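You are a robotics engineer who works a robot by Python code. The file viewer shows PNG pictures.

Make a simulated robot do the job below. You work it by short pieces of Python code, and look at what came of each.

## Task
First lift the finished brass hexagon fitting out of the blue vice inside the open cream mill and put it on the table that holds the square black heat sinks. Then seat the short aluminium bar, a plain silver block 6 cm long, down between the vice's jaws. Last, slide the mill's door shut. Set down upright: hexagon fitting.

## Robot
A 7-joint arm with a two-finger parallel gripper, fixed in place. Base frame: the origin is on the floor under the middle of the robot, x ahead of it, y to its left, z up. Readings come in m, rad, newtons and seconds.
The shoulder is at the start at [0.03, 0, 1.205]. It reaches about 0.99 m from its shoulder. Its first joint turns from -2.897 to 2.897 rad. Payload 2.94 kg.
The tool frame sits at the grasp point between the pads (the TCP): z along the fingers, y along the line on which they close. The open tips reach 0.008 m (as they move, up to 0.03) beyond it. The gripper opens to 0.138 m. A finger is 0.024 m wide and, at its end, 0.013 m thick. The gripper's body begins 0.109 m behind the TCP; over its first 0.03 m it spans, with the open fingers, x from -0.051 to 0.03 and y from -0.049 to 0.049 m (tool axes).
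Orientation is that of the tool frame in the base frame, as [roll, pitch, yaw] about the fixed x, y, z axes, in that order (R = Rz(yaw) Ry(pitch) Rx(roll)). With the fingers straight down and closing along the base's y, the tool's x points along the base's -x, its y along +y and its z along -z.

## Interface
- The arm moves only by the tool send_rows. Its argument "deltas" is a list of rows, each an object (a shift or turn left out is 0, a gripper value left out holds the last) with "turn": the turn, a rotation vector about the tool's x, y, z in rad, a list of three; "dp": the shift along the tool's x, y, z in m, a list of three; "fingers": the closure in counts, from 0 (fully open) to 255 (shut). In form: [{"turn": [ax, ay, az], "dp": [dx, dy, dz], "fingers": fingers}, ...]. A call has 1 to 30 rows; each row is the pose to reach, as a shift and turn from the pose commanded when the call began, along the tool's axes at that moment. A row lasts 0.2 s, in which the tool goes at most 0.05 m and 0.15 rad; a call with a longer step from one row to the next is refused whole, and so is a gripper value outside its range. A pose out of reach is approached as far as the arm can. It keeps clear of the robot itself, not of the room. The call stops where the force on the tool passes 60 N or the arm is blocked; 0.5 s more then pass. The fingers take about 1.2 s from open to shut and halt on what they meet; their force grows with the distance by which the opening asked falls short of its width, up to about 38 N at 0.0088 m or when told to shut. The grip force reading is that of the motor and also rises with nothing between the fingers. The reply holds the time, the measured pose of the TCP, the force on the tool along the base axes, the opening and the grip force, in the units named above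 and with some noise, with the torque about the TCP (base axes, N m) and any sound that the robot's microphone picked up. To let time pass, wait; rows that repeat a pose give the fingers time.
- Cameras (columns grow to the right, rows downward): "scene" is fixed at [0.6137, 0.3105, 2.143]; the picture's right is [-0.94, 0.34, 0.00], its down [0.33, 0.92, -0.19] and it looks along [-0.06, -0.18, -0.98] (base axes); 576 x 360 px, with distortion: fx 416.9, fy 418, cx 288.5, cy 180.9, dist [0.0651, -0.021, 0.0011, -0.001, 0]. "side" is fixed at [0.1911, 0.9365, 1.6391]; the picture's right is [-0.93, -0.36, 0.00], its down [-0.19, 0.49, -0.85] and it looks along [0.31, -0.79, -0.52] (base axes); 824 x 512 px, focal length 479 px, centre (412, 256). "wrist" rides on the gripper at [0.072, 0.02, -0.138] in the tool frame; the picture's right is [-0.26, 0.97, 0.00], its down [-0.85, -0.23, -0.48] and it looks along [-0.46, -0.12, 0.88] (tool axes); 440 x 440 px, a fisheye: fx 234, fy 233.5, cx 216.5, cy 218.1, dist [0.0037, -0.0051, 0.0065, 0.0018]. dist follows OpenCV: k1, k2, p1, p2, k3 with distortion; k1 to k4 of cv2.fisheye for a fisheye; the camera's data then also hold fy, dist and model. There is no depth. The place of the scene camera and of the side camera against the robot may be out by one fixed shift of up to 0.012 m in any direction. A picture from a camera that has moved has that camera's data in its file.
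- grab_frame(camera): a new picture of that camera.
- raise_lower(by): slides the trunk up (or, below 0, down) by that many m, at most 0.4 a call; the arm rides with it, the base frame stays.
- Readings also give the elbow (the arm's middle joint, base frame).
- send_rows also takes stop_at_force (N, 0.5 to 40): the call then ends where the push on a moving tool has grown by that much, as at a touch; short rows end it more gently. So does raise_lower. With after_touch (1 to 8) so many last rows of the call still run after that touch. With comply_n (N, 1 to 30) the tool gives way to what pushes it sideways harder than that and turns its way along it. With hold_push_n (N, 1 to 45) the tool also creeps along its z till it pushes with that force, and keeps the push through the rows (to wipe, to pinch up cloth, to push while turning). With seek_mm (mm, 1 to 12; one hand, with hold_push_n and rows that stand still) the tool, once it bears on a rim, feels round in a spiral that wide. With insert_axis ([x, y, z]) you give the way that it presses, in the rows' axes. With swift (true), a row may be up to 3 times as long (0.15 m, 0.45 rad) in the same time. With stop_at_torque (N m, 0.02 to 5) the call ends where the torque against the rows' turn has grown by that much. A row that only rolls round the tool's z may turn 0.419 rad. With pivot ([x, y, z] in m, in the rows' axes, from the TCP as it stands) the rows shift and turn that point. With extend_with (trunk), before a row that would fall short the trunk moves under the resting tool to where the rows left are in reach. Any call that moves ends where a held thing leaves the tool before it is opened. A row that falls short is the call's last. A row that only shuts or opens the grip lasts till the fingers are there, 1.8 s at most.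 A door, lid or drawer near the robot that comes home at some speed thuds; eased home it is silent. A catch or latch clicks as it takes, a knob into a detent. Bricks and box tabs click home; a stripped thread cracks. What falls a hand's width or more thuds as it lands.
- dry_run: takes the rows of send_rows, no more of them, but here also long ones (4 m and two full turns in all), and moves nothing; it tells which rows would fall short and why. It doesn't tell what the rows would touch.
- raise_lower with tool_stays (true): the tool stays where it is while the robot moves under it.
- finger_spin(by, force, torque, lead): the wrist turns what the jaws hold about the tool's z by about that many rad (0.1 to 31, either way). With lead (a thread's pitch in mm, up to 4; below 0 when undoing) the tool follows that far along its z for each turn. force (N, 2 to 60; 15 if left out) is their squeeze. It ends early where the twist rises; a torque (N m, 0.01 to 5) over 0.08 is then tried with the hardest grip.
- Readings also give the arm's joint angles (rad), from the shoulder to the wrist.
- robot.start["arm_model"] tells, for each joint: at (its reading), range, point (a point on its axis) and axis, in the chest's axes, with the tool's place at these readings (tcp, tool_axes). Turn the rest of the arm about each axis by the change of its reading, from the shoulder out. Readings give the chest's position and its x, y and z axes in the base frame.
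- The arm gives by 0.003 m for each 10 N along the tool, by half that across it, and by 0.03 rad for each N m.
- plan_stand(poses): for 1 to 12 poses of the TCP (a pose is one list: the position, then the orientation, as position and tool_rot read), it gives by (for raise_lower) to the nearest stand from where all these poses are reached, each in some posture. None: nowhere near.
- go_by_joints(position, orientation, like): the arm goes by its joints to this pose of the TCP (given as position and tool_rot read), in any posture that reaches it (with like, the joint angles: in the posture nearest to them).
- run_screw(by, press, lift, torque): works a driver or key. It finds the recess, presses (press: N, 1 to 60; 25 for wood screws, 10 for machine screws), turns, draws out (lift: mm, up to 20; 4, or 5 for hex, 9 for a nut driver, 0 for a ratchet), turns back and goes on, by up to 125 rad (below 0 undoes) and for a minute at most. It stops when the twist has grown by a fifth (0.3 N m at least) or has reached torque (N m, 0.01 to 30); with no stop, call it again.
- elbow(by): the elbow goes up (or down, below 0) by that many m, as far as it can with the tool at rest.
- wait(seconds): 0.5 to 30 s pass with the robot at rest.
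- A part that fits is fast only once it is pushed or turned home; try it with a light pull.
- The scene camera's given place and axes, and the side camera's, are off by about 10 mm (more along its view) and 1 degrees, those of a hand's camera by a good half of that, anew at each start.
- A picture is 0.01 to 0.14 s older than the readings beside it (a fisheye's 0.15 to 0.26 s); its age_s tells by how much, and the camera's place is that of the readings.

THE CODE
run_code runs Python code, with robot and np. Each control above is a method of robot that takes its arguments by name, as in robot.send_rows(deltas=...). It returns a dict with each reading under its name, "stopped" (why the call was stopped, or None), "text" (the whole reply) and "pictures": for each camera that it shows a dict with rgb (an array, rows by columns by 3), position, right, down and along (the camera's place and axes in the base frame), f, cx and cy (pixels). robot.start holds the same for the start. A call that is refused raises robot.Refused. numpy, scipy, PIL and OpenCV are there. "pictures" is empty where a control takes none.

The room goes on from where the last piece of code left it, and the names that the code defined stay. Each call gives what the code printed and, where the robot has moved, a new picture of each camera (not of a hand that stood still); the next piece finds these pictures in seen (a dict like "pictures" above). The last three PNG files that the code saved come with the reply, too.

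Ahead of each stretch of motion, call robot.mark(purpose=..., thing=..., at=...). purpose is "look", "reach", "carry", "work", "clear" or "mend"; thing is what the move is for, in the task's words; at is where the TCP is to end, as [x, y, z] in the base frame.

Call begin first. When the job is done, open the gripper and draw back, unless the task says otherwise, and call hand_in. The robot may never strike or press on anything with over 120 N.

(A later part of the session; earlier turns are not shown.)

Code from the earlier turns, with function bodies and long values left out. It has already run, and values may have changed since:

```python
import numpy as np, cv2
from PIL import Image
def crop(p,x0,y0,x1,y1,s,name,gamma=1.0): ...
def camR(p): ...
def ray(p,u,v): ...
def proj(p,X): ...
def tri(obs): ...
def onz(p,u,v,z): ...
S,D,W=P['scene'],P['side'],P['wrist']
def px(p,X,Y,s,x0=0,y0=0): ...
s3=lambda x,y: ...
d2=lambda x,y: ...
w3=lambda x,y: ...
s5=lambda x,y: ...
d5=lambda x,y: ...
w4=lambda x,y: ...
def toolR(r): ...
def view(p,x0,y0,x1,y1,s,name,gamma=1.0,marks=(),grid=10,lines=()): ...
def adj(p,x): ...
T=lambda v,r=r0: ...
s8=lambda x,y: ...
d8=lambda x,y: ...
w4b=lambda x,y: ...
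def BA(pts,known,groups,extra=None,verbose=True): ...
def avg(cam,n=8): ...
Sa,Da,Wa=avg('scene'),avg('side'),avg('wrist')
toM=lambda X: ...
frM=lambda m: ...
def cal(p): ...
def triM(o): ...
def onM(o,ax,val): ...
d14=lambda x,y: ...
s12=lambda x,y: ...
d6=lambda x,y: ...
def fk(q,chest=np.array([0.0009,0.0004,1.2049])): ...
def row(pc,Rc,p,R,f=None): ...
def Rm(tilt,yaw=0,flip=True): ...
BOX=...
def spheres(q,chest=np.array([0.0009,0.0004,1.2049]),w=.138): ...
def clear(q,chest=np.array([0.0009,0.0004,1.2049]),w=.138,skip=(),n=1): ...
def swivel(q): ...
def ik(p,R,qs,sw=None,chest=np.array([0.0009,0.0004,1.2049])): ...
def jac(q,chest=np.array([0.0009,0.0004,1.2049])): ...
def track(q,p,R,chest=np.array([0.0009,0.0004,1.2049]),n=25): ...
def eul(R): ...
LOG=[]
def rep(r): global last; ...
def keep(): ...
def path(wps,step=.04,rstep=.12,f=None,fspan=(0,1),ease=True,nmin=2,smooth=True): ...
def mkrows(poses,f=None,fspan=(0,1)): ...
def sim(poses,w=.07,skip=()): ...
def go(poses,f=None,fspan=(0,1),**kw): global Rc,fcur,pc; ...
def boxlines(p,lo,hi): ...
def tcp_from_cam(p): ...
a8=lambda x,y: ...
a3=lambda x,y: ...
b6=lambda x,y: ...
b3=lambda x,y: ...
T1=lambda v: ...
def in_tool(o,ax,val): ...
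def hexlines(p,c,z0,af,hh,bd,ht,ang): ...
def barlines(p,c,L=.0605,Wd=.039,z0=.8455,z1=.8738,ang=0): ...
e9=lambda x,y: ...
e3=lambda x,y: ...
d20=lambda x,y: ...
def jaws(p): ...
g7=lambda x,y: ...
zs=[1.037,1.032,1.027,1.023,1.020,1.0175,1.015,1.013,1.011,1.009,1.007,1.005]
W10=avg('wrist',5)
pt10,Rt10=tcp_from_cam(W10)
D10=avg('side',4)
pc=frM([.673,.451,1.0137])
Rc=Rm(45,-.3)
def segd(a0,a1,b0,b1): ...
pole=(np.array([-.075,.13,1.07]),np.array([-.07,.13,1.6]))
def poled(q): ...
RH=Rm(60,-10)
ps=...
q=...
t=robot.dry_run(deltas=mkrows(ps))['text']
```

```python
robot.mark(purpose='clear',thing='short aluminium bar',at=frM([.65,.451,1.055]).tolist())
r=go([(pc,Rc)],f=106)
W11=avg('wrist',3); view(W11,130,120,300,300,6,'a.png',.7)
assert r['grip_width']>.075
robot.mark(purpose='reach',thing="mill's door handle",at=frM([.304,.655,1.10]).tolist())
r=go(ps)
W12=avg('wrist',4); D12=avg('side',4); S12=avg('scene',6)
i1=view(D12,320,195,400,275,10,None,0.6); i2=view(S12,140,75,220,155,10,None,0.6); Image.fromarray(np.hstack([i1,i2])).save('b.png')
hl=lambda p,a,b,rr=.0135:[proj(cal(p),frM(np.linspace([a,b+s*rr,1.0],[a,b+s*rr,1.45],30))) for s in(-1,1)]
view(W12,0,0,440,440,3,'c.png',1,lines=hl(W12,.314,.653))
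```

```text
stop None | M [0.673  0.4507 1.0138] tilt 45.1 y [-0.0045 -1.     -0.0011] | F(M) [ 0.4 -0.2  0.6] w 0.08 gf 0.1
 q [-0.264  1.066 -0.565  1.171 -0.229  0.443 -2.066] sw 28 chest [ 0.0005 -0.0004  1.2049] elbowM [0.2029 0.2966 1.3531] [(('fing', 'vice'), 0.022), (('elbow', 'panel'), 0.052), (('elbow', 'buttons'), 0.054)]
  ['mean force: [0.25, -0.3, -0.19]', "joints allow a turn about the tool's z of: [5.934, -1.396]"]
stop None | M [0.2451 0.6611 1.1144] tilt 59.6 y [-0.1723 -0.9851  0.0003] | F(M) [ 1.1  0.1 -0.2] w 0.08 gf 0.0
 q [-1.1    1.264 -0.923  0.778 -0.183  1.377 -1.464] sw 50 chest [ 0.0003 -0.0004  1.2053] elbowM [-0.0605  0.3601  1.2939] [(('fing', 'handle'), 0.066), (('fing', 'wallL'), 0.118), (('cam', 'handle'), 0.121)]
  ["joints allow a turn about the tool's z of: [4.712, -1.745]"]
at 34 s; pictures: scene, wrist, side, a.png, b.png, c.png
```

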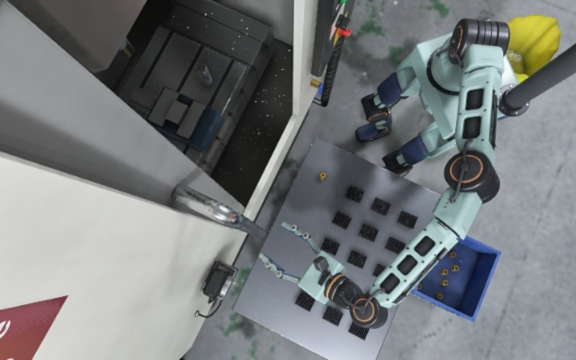

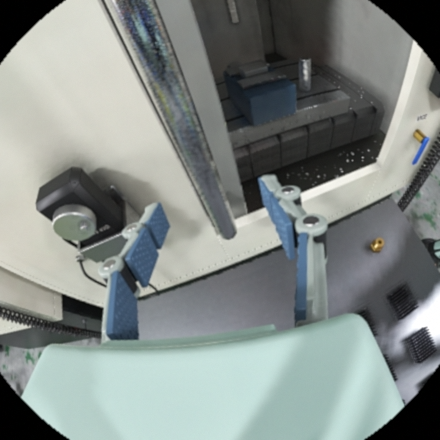

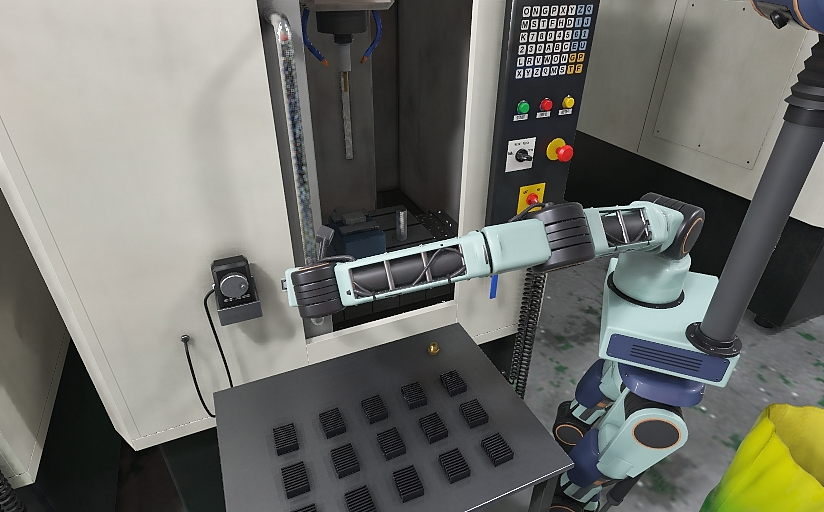

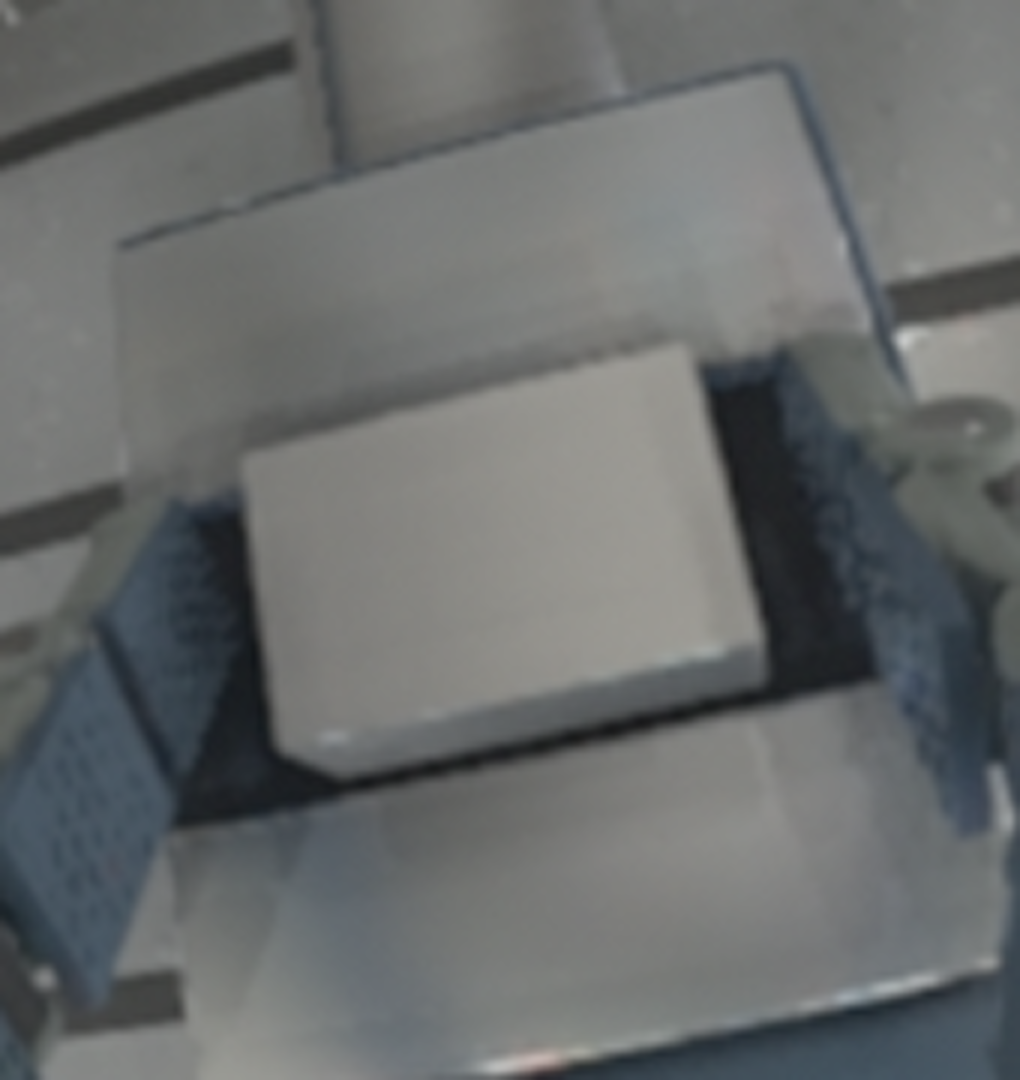

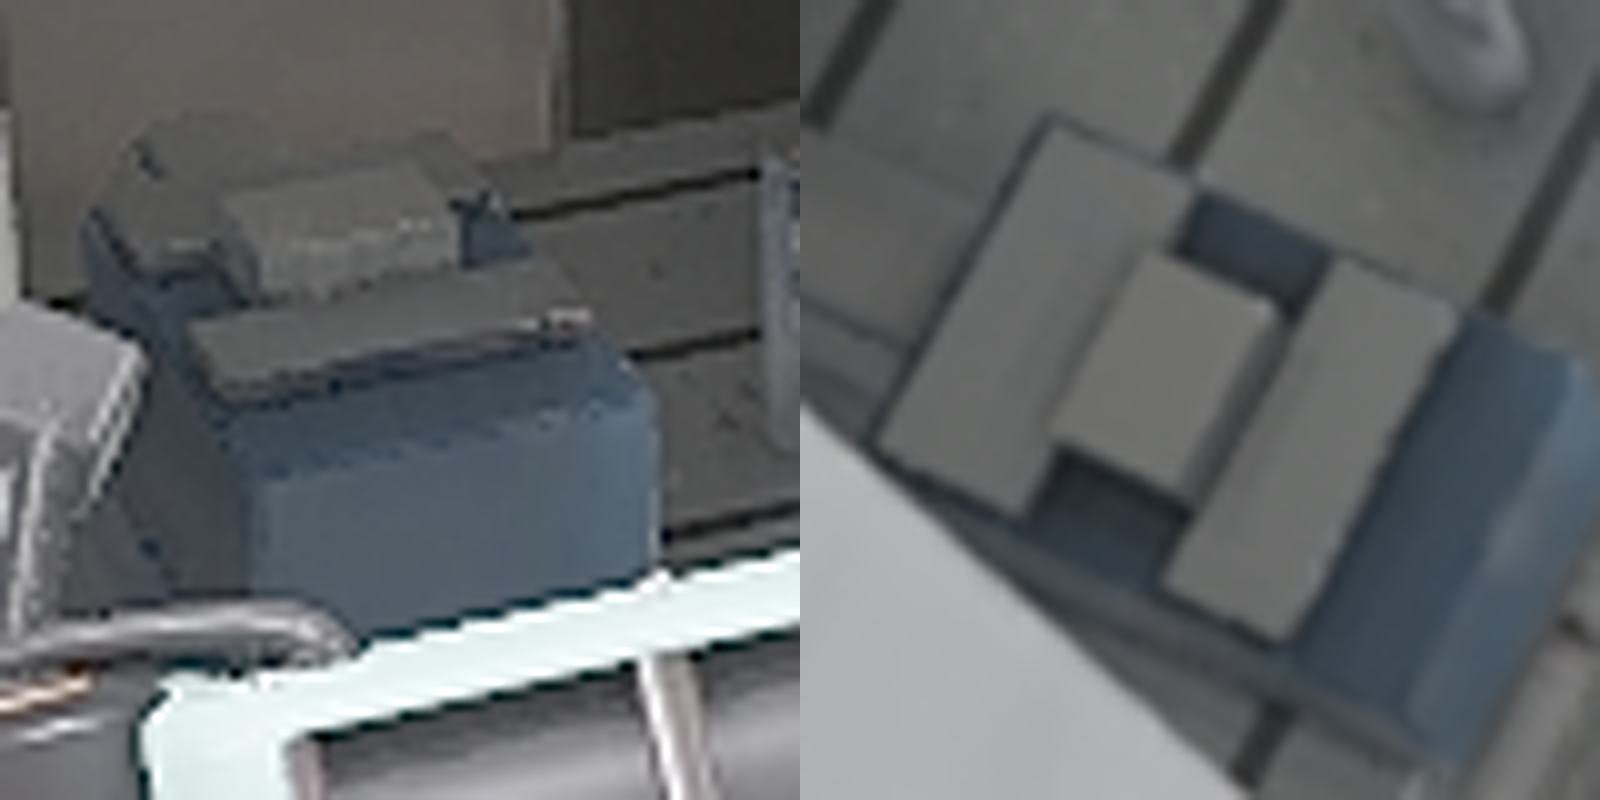

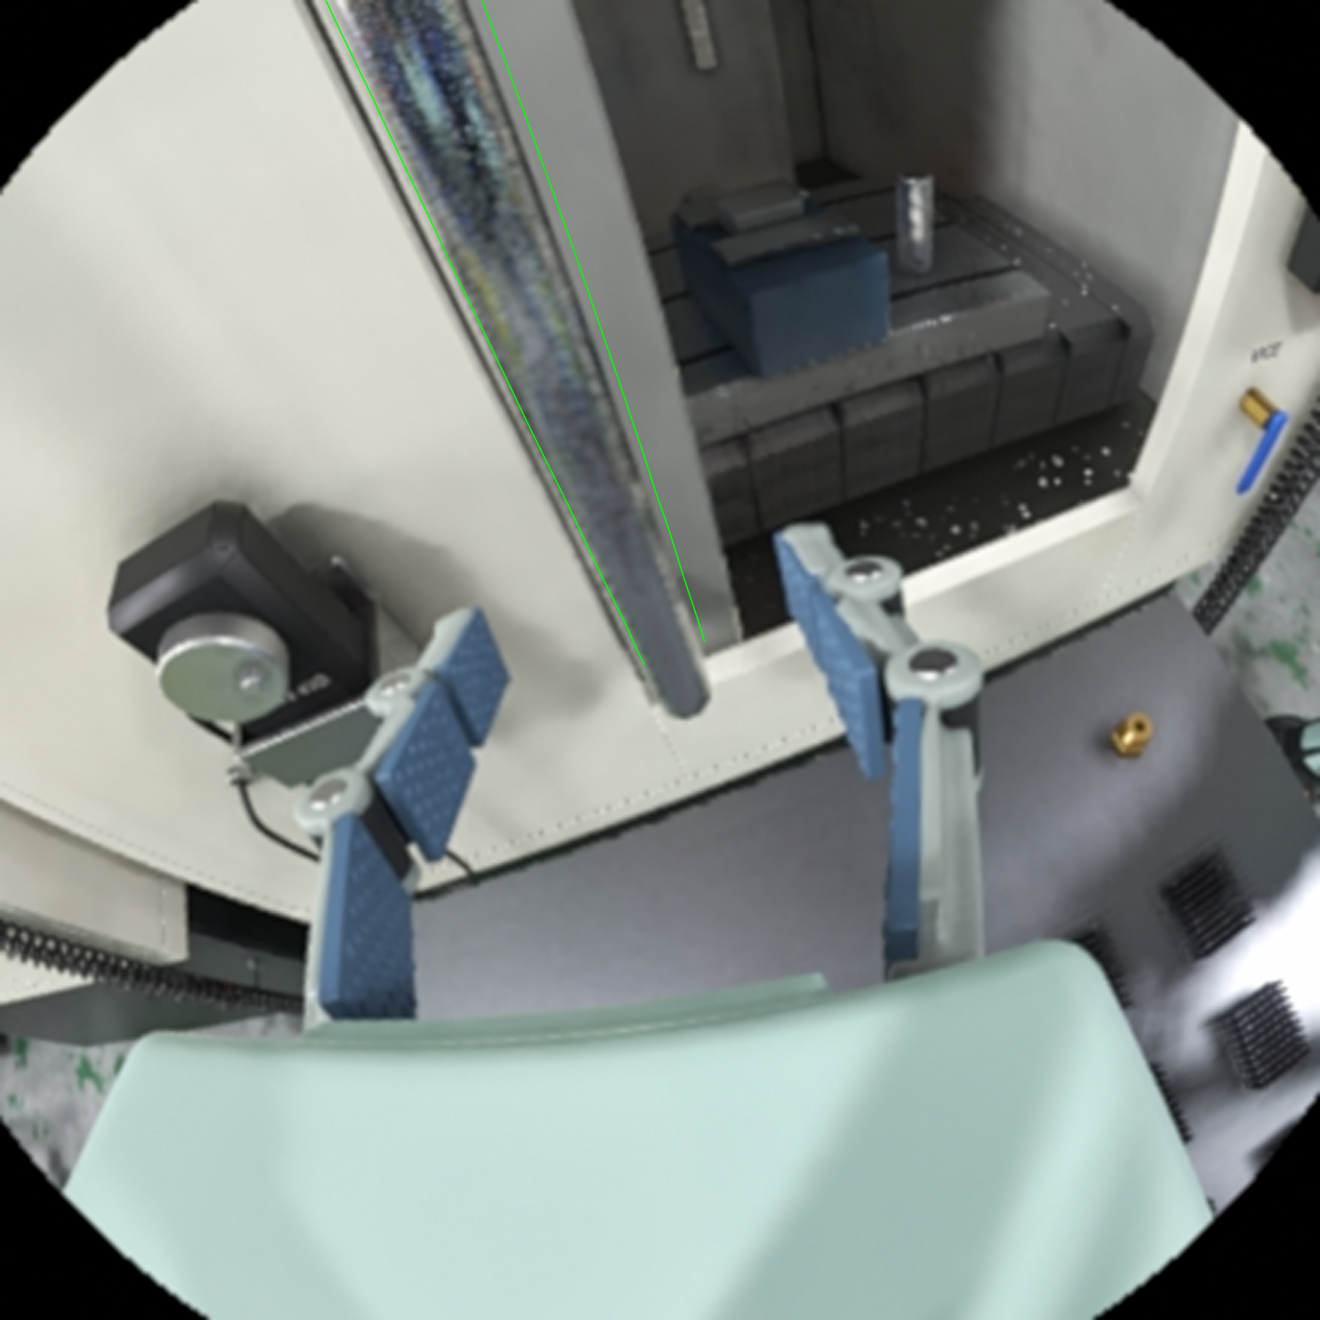

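```python
for dd,ss in(((222,196),(252,437)),((405,163),(352,252)),((455,218),(470,300)),((262,245),(375,487))):
    print('bar top corner',triM([px(D,*dd,10,320,195),px(S,*ss,10,140,75)]))
ps=path([(frM([.305,.656,1.10]),RH)],step=.022); sim(ps,skip=[('fing','handle')])
r=go(ps,f=150)
assert r['stopped'] is None and np.linalg.norm(r['contact_force'])<5
r=go([(pc,Rc)],f=255)
W13=avg('wrist',3); view(W13,100,100,340,340,5,'a.png',1)
```

```text
bar top corner (array([0.6997, 0.483 , 1.0076]), [0.0012, 0.0012])
bar top corner (array([0.701 , 0.4242, 1.007 ]), [0.0011, 0.0011])
bar top corner (array([0.6648, 0.4213, 1.005 ]), [0.0008, 0.0008])
bar top corner (array([0.6609, 0.4817, 1.0097]), [0.0004, 0.0004])
sim end q [-1.03  1.27 -0.93  0.82 -0.19  1.27 -1.49] sw 50 worst (('fing', 'wallL'), 0.06) n 5
stop None | M [0.305  0.6553 1.1012] tilt 59.6 y [-0.1757 -0.9844  0.0023] | F(M) [0.  0.  1.1] w 0.0568 gf 0.1
 q [-1.026  1.269 -0.915  0.819 -0.197  1.272 -1.482] sw 49 chest [ 0.0005 -0.0004  1.2053] elbowM [-0.0361  0.3692  1.293 ] [(('fing', 'handle'), 0.01), (('fing', 'wallL'), 0.061), (('cam', 'handle'), 0.062)]
  ["joints allow a turn about the tool's z of: [4.887, -1.745]"]
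stop None | M [0.3051 0.6553 1.1012] tilt 59.6 y [-0.174  -0.9848  0.0013] | F(M) [1.4 1.3 0.2] w 0.0254 gf 37.1
 q [-1.026  1.267 -0.915  0.82  -0.197  1.272 -1.482] sw 49 chest [ 0.0005 -0.0004  1.2053] elbowM [-0.0361  0.3692  1.293 ] [(('fing', 'handle'), 0.002), (('cam', 'handle'), 0.062), (('fing', 'wallL'), 0.063)]
  ['mean force: [0.14, -0.04, -0.09]', "joints allow a turn about the tool's z of: [4.887, -1.745]"]
at 37 s; pictures: scene, wrist, side, a.png
```

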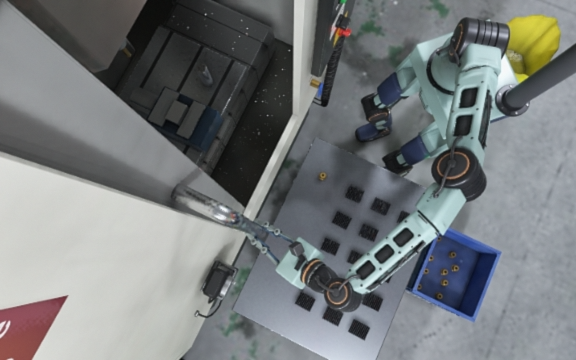

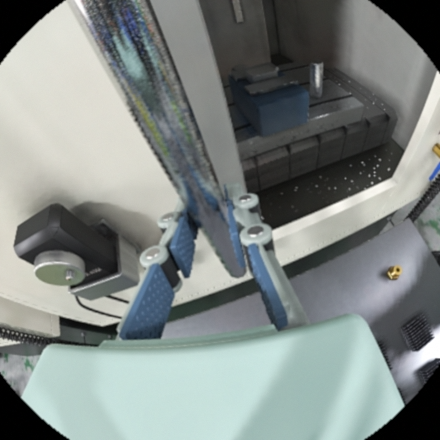

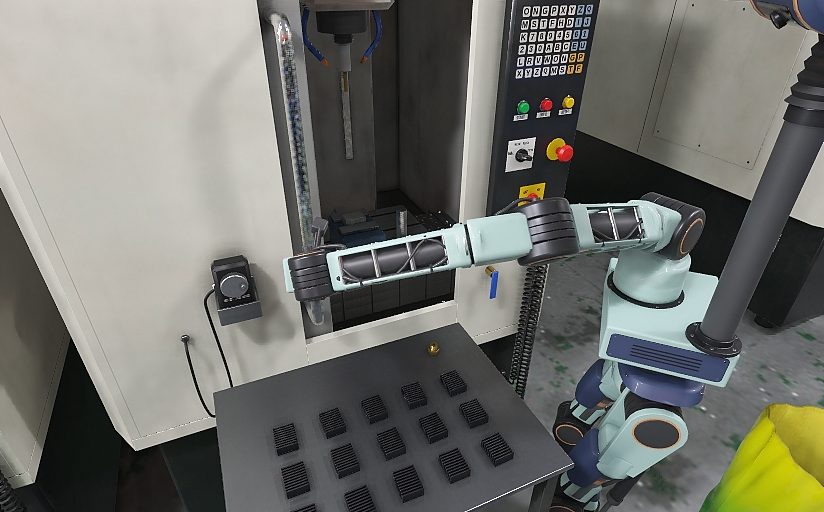

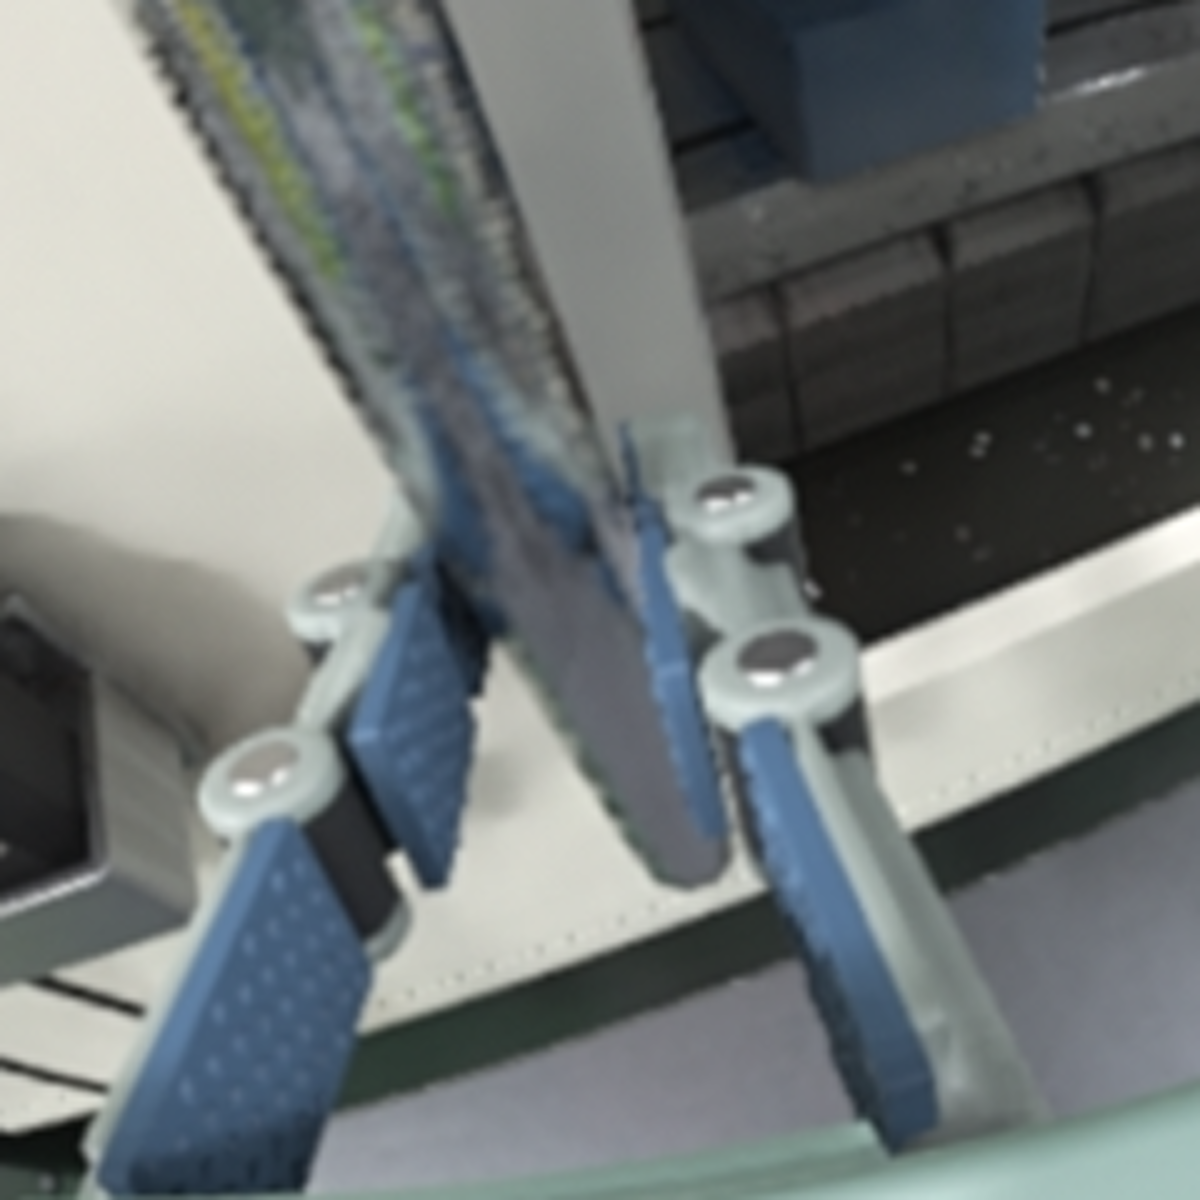

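```python
robot.mark(purpose='work',thing="mill's door",at=frM([.306,.31,1.10]).tolist())
ps=path([(frM([.306,.356,1.10]),RH)],step=.022); sim(ps,w=.026,skip=[('fing','handle'),('cam','handle')])
t=robot.dry_run(deltas=mkrows(ps+[(frM([.306,.28,1.10]),RH)]))['text']; print(t)
assert t.startswith('every')
r=go(ps); print(r['wrist_torque'])
```

```text
sim end q [-1.65  0.9  -1.26  2.21 -0.4   0.55 -1.26] sw 48 worst (('fing', 'wallL'), 0.064) n 16
every row is in reach
stop None | M [0.304  0.3628 1.0996] tilt 59.4 y [-0.1612 -0.9869 -0.0033] | F(M) [ 0.4  7.6 -2.2] w 0.0254 gf 37.7
 q [-1.658  0.915 -1.276  2.204 -0.363  0.538 -1.3  ] sw 50 chest [ 0.0015 -0.0001  1.205 ] elbowM [-0.179   0.2326  1.4147] [(('fing', 'wallR'), 0.103), (('fing', 'panel'), 0.126), (('fing', 'buttons'), 0.15)]
  ["joints allow a turn about the tool's z of: [5.585, -2.269]"]
[0.03, -0.05, 0.18]
at 40 s; pictures: scene, wrist, side
```

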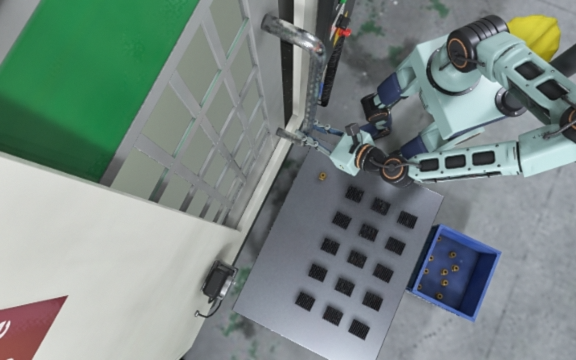

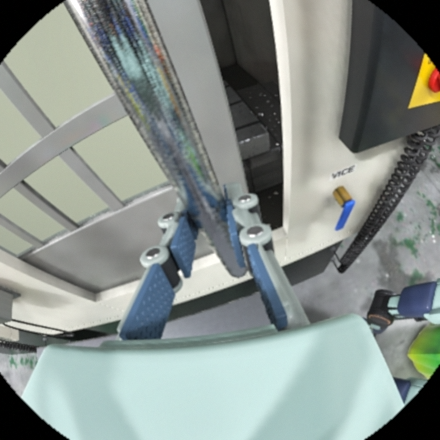

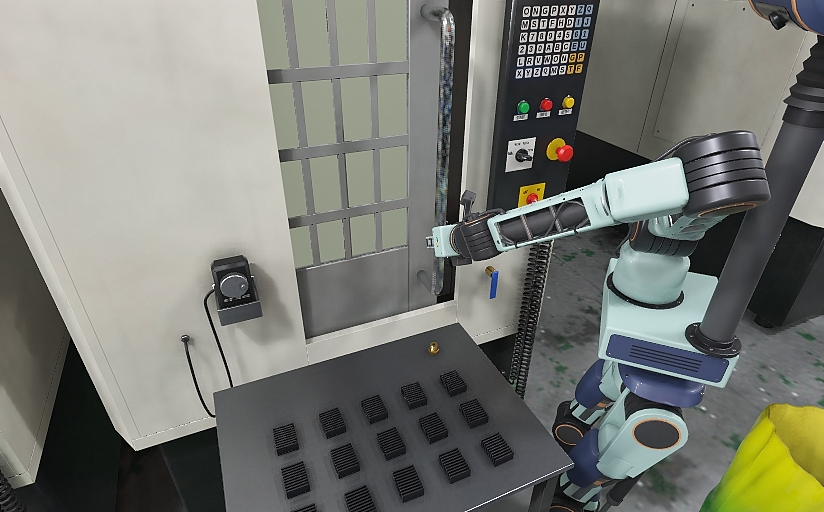

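```python
ps=[(frM([.306,b,1.10]),RH) for b in np.arange(.351,.269,-.005)]
r=go(ps,stop_at_force=16); print(r['wrist_torque'])
W14=avg('wrist',3); view(W14,130,40,400,310,4,'a.png',1)
D14=avg('side',3); view(D14,390,0,520,340,4,'b.png',1)
```

```text
stop stopped in row 16: the force on the tool changed by as much as was asked; the commanded pose now lies on the row's line, as far along as the tool got | M [0.3049 0.295  1.0983] tilt 59.4 y [-0.1618 -0.9868 -0.0018] | F(M) [-3.1  3.   0.5] w 0.0254 gf 38.2
 q [-1.766  0.897 -1.379  2.412 -0.421  0.415 -1.262] sw 50 chest [0.     0.0003 1.2054] elbowM [-0.1978  0.2078  1.4242] [(('fing', 'panel'), 0.061), (('fing', 'wallR'), 0.078), (('fing', 'buttons'), 0.083)]
  ["joints allow a turn about the tool's z of: [5.76, -2.443]", 'heard: click', "stopped in row 16: the force on the tool changed by as much as was asked; the commanded pose now lies on the row's line, as far along as the tool got"]
[-0.02, 0.14, 0.16]
at 44 s; pictures: scene, wrist, side, a.png, b.png
```

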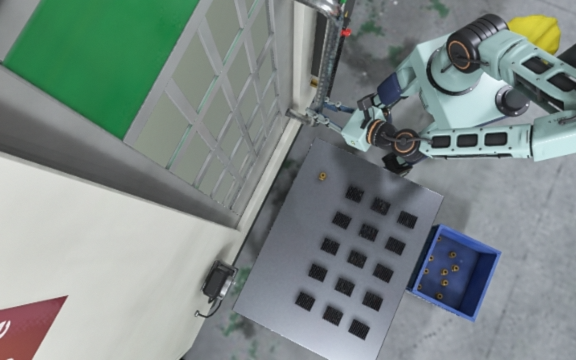

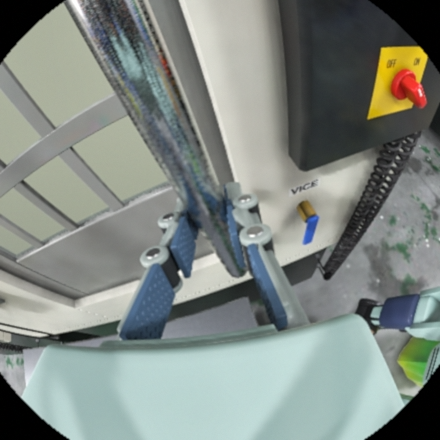

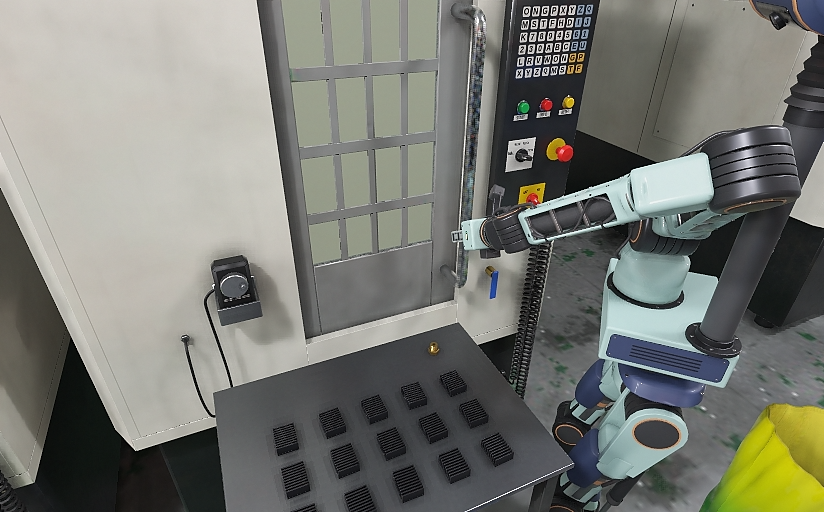

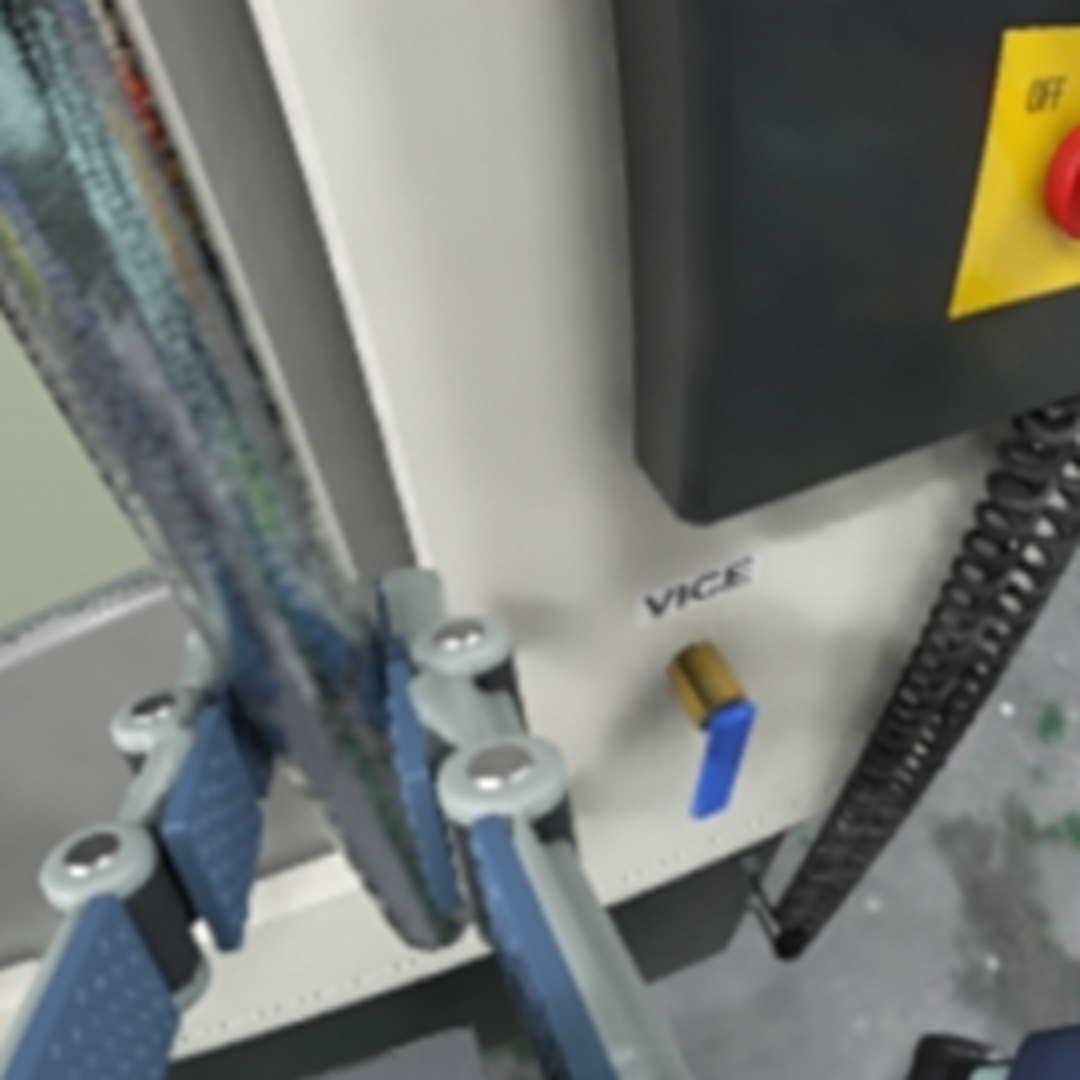

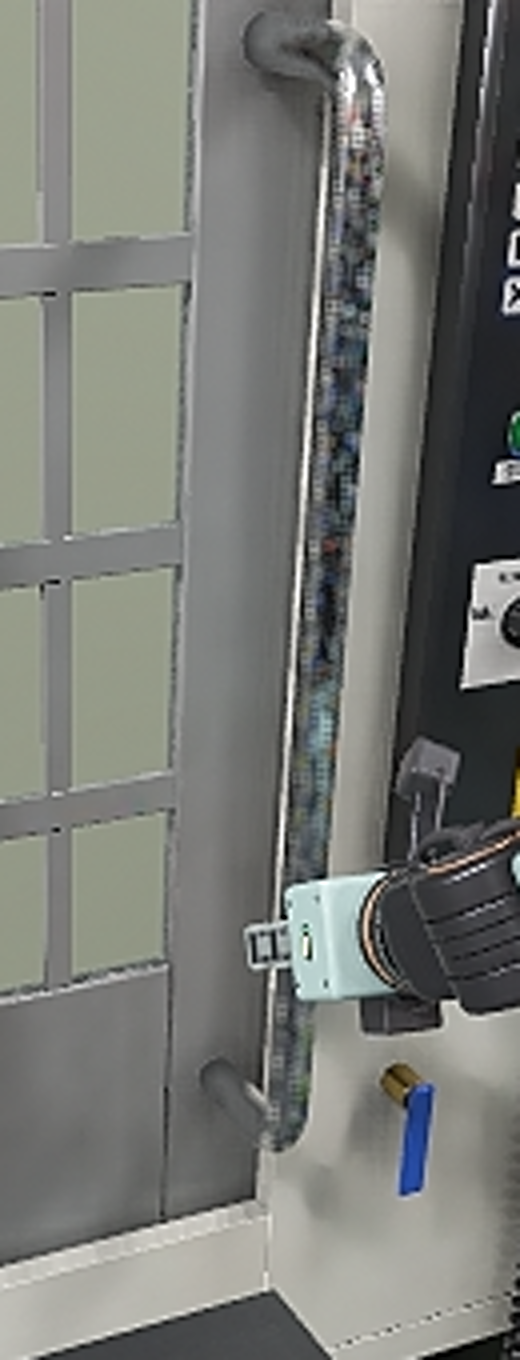

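```python
Rc=RH; pc=frM([.306,.294,1.10])
ps=path([(frM([.245,.305,1.112]),RH),(frM([.20,.38,1.135]),RH)],step=.03)
for p,R in ps: print(toM(p))
sim(ps,w=.065,skip=['handle']); t=robot.dry_run(deltas=mkrows(ps))['text']; print(t); assert t.startswith('every')
robot.mark(purpose='clear',thing="mill's door",at=frM([.20,.38,1.135]).tolist())
r=go([(pc,Rc)],f=135)
r=go(ps)
D15=avg('side',3); W15=avg('wrist',3)
Image.fromarray(np.hstack([view(D14,400,200,500,340,6,None),view(D15,400,200,500,340,6,None)])).save('a.png')
view(W15,0,0,440,440,3,'b.png')
Image.fromarray(np.hstack([view(Da,250,320,530,512,3,None,.7),view(D15,250,320,530,512,3,None,.7)])).save('c.png')
```

```text
[0.2964 0.2957 1.1019]
[0.2773 0.2992 1.1056]
[0.2548 0.3056 1.1106]
[0.2375 0.3191 1.1162]
[0.2246 0.3389 1.1224]
[0.2123 0.3595 1.1287]
[0.2037 0.3738 1.1331]
[0.2   0.38  1.135]
sim end q [-1.91  0.85 -1.3   2.12 -0.3   0.87 -1.28] sw 47 worst (('fing', 'panel'), 0.048) n 8
every row is in reach
stop None | M [0.305  0.2949 1.0983] tilt 59.4 y [-0.1626 -0.9867 -0.0013] | F(M) [-0.1 -0.6  0. ] w 0.0644 gf 0.7
 q [-1.765  0.895 -1.375  2.41  -0.421  0.419 -1.262] sw 50 chest [-0.0002 -0.0001  1.2055] elbowM [-0.1942  0.2091  1.4248] [(('fing', 'panel'), 0.044), (('fing', 'buttons'), 0.064), (('fing', 'wallR'), 0.082)]
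  ['mean force: [0.28, 0.23, 0.15]', "joints allow a turn about the tool's z of: [5.76, -2.443]"]
stop None | M [0.1986 0.3808 1.1341] tilt 59.4 y [-0.1694 -0.9855 -0.0008] | F(M) [-0.3  0.1  0.3] w 0.0644 gf 0.1
 q [-1.869  0.747 -1.204  2.117 -0.445  0.908 -1.147] sw 40 chest [-0.0002 -0.      1.2059] elbowM [-0.1899  0.1665  1.4617] [(('fing', 'panel'), 0.174), (('fing', 'buttons'), 0.175), (('upper', 'buttons'), 0.184)]
  ["joints allow a turn about the tool's z of: [0.175, -2.269]"]
at 48 s; pictures: scene, wrist, side, a.png, b.png, c.png
```

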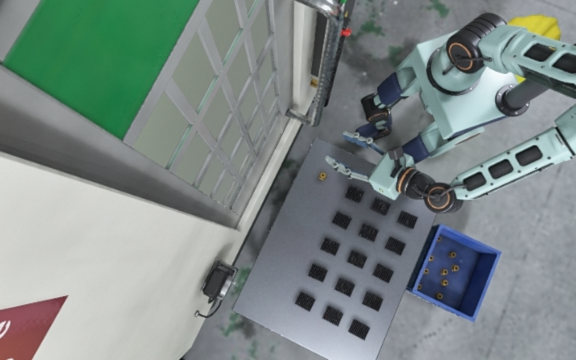

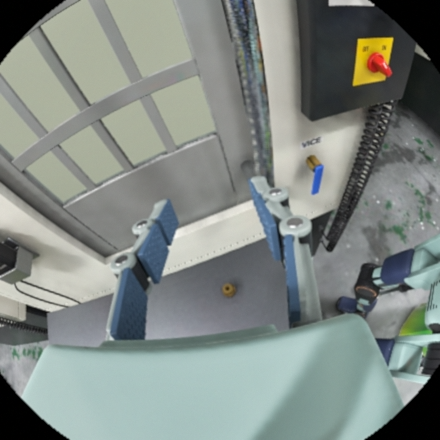

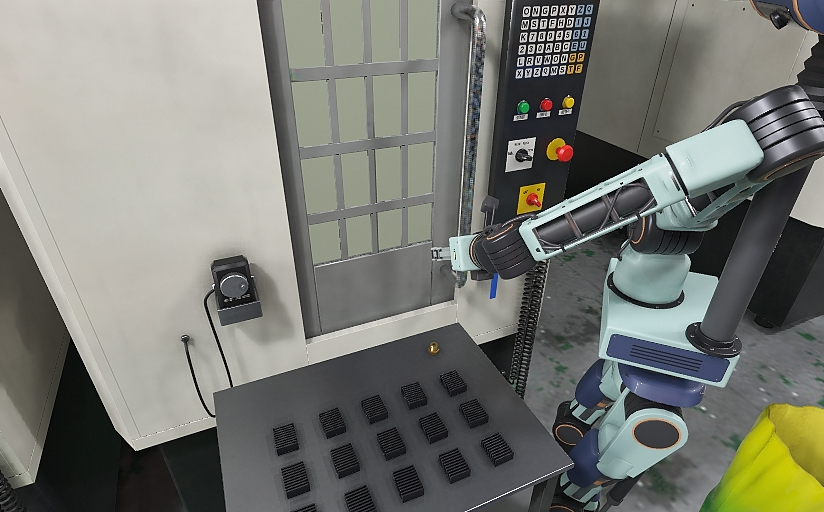

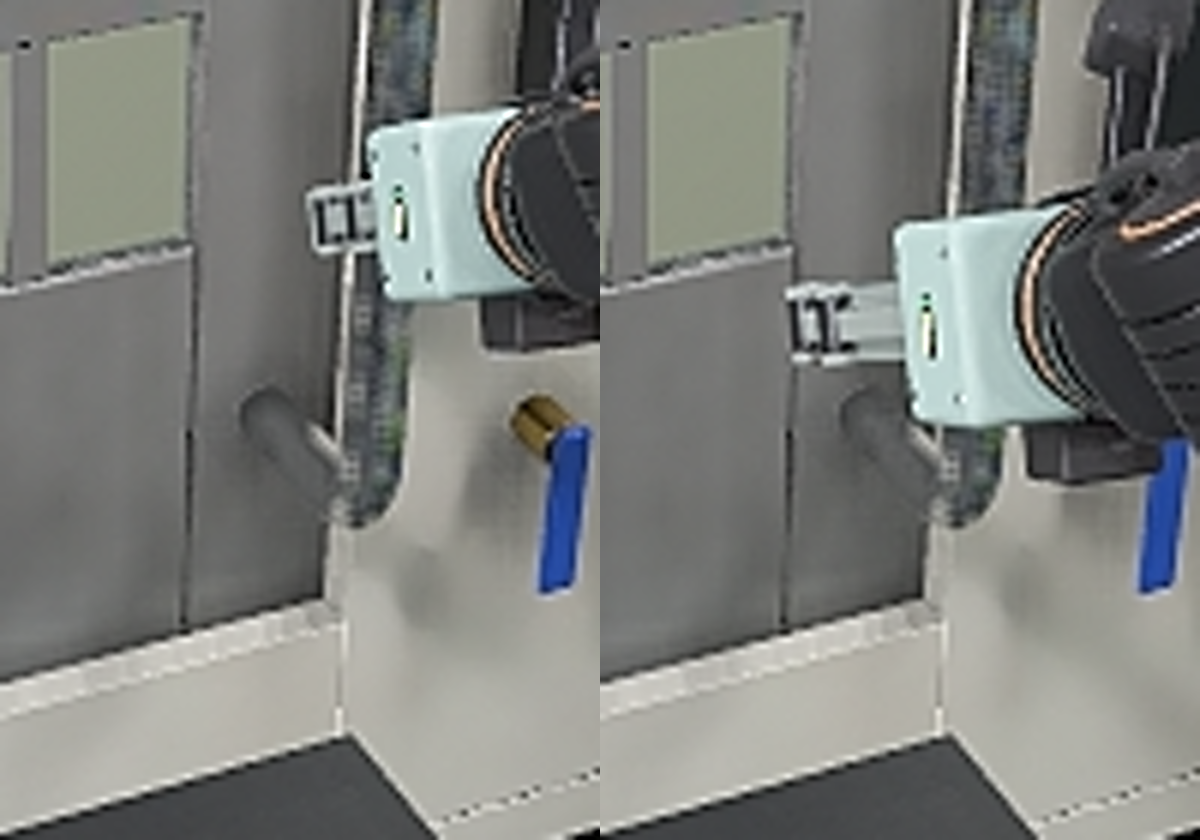

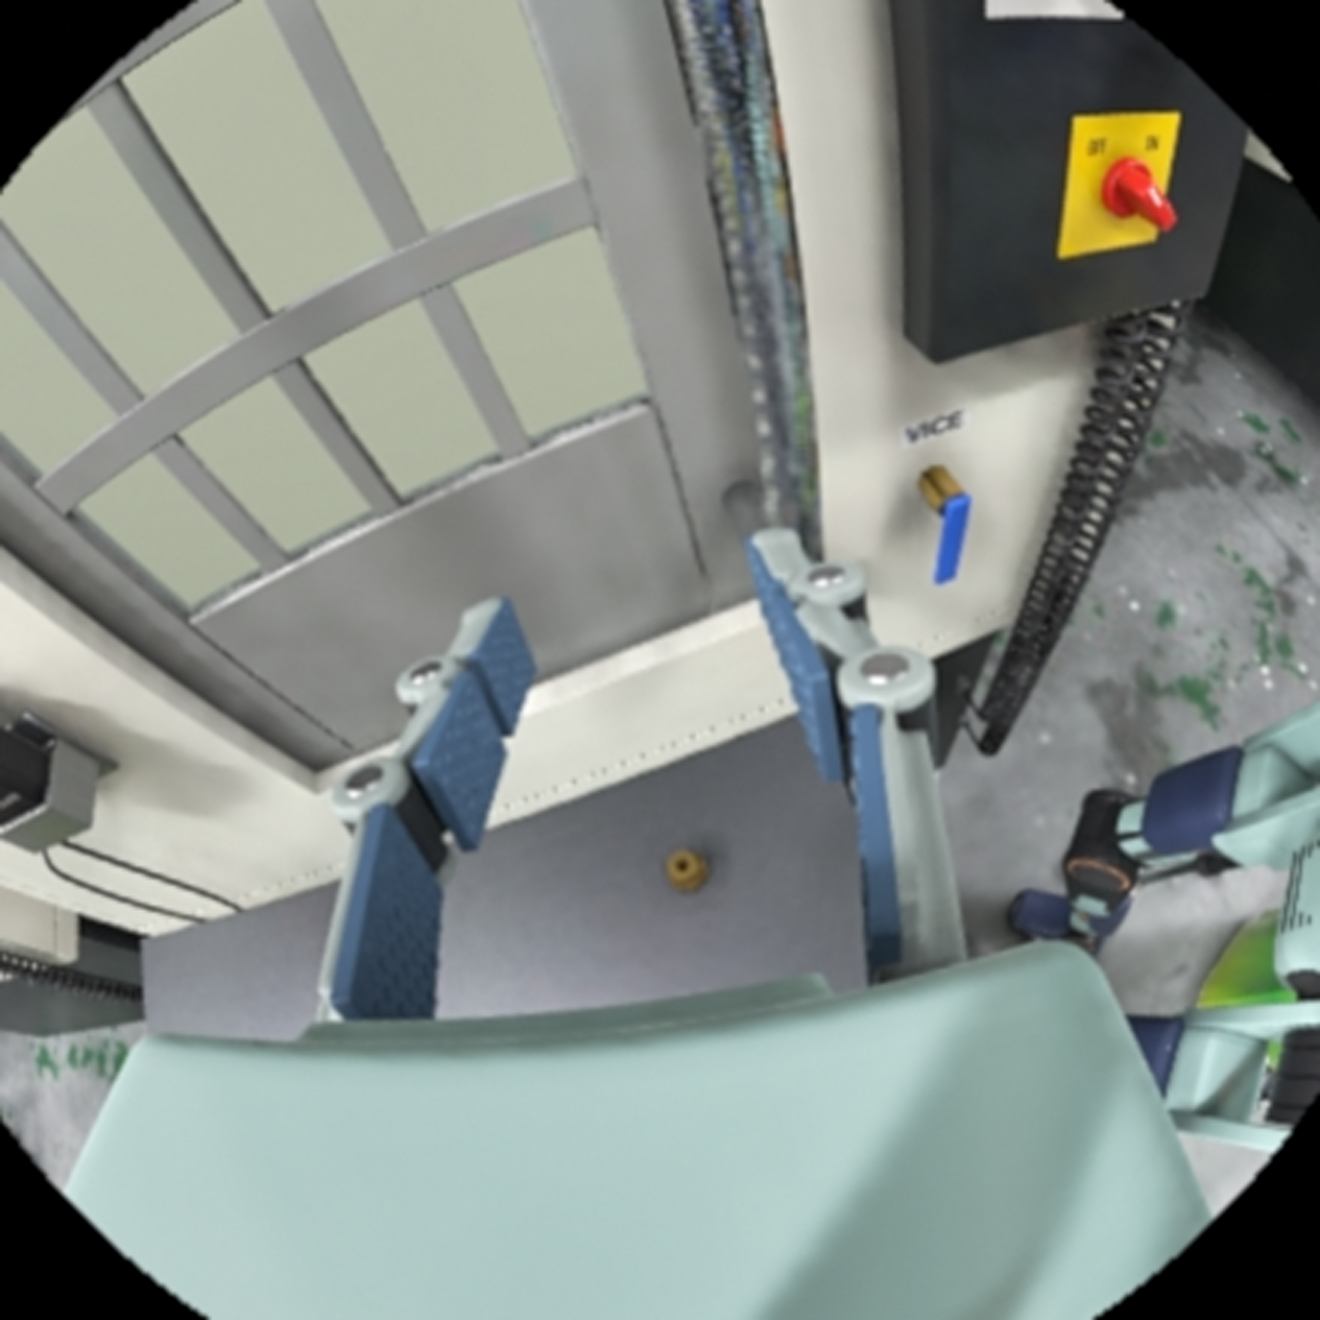

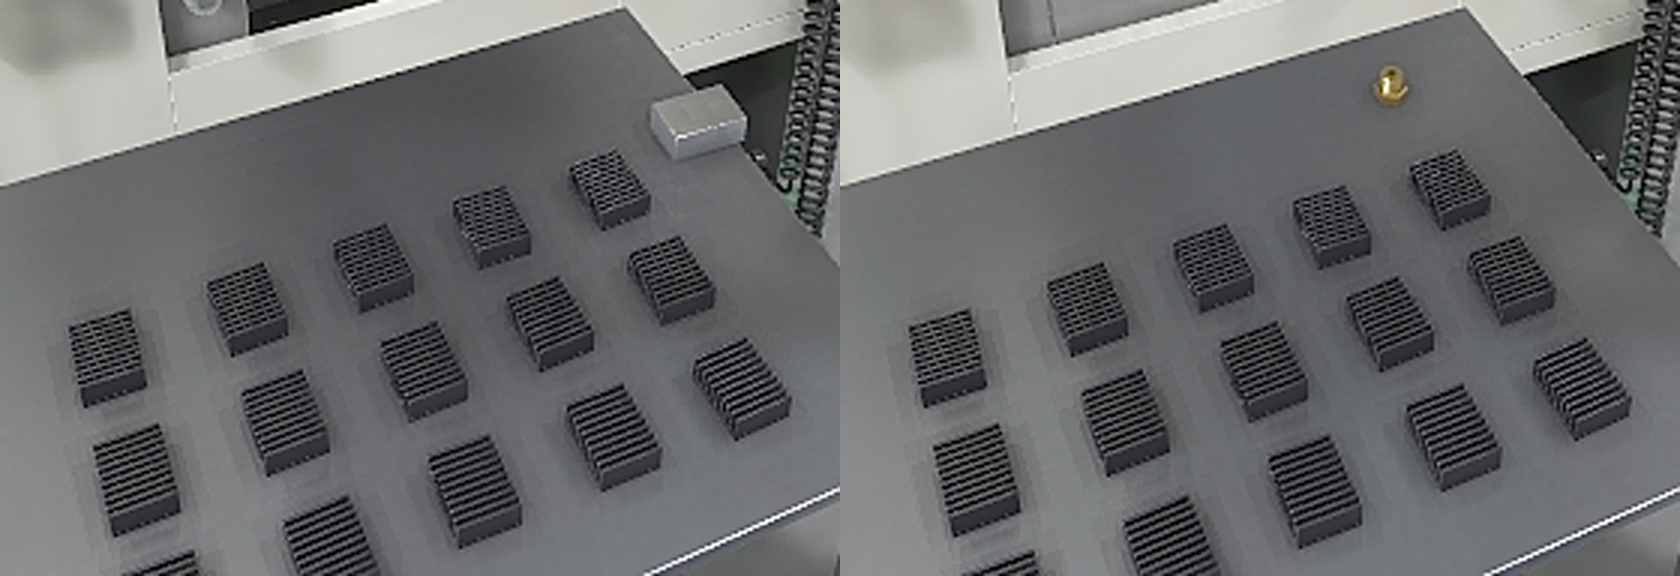

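Request:
hand_in()

```text
Handed in.
```

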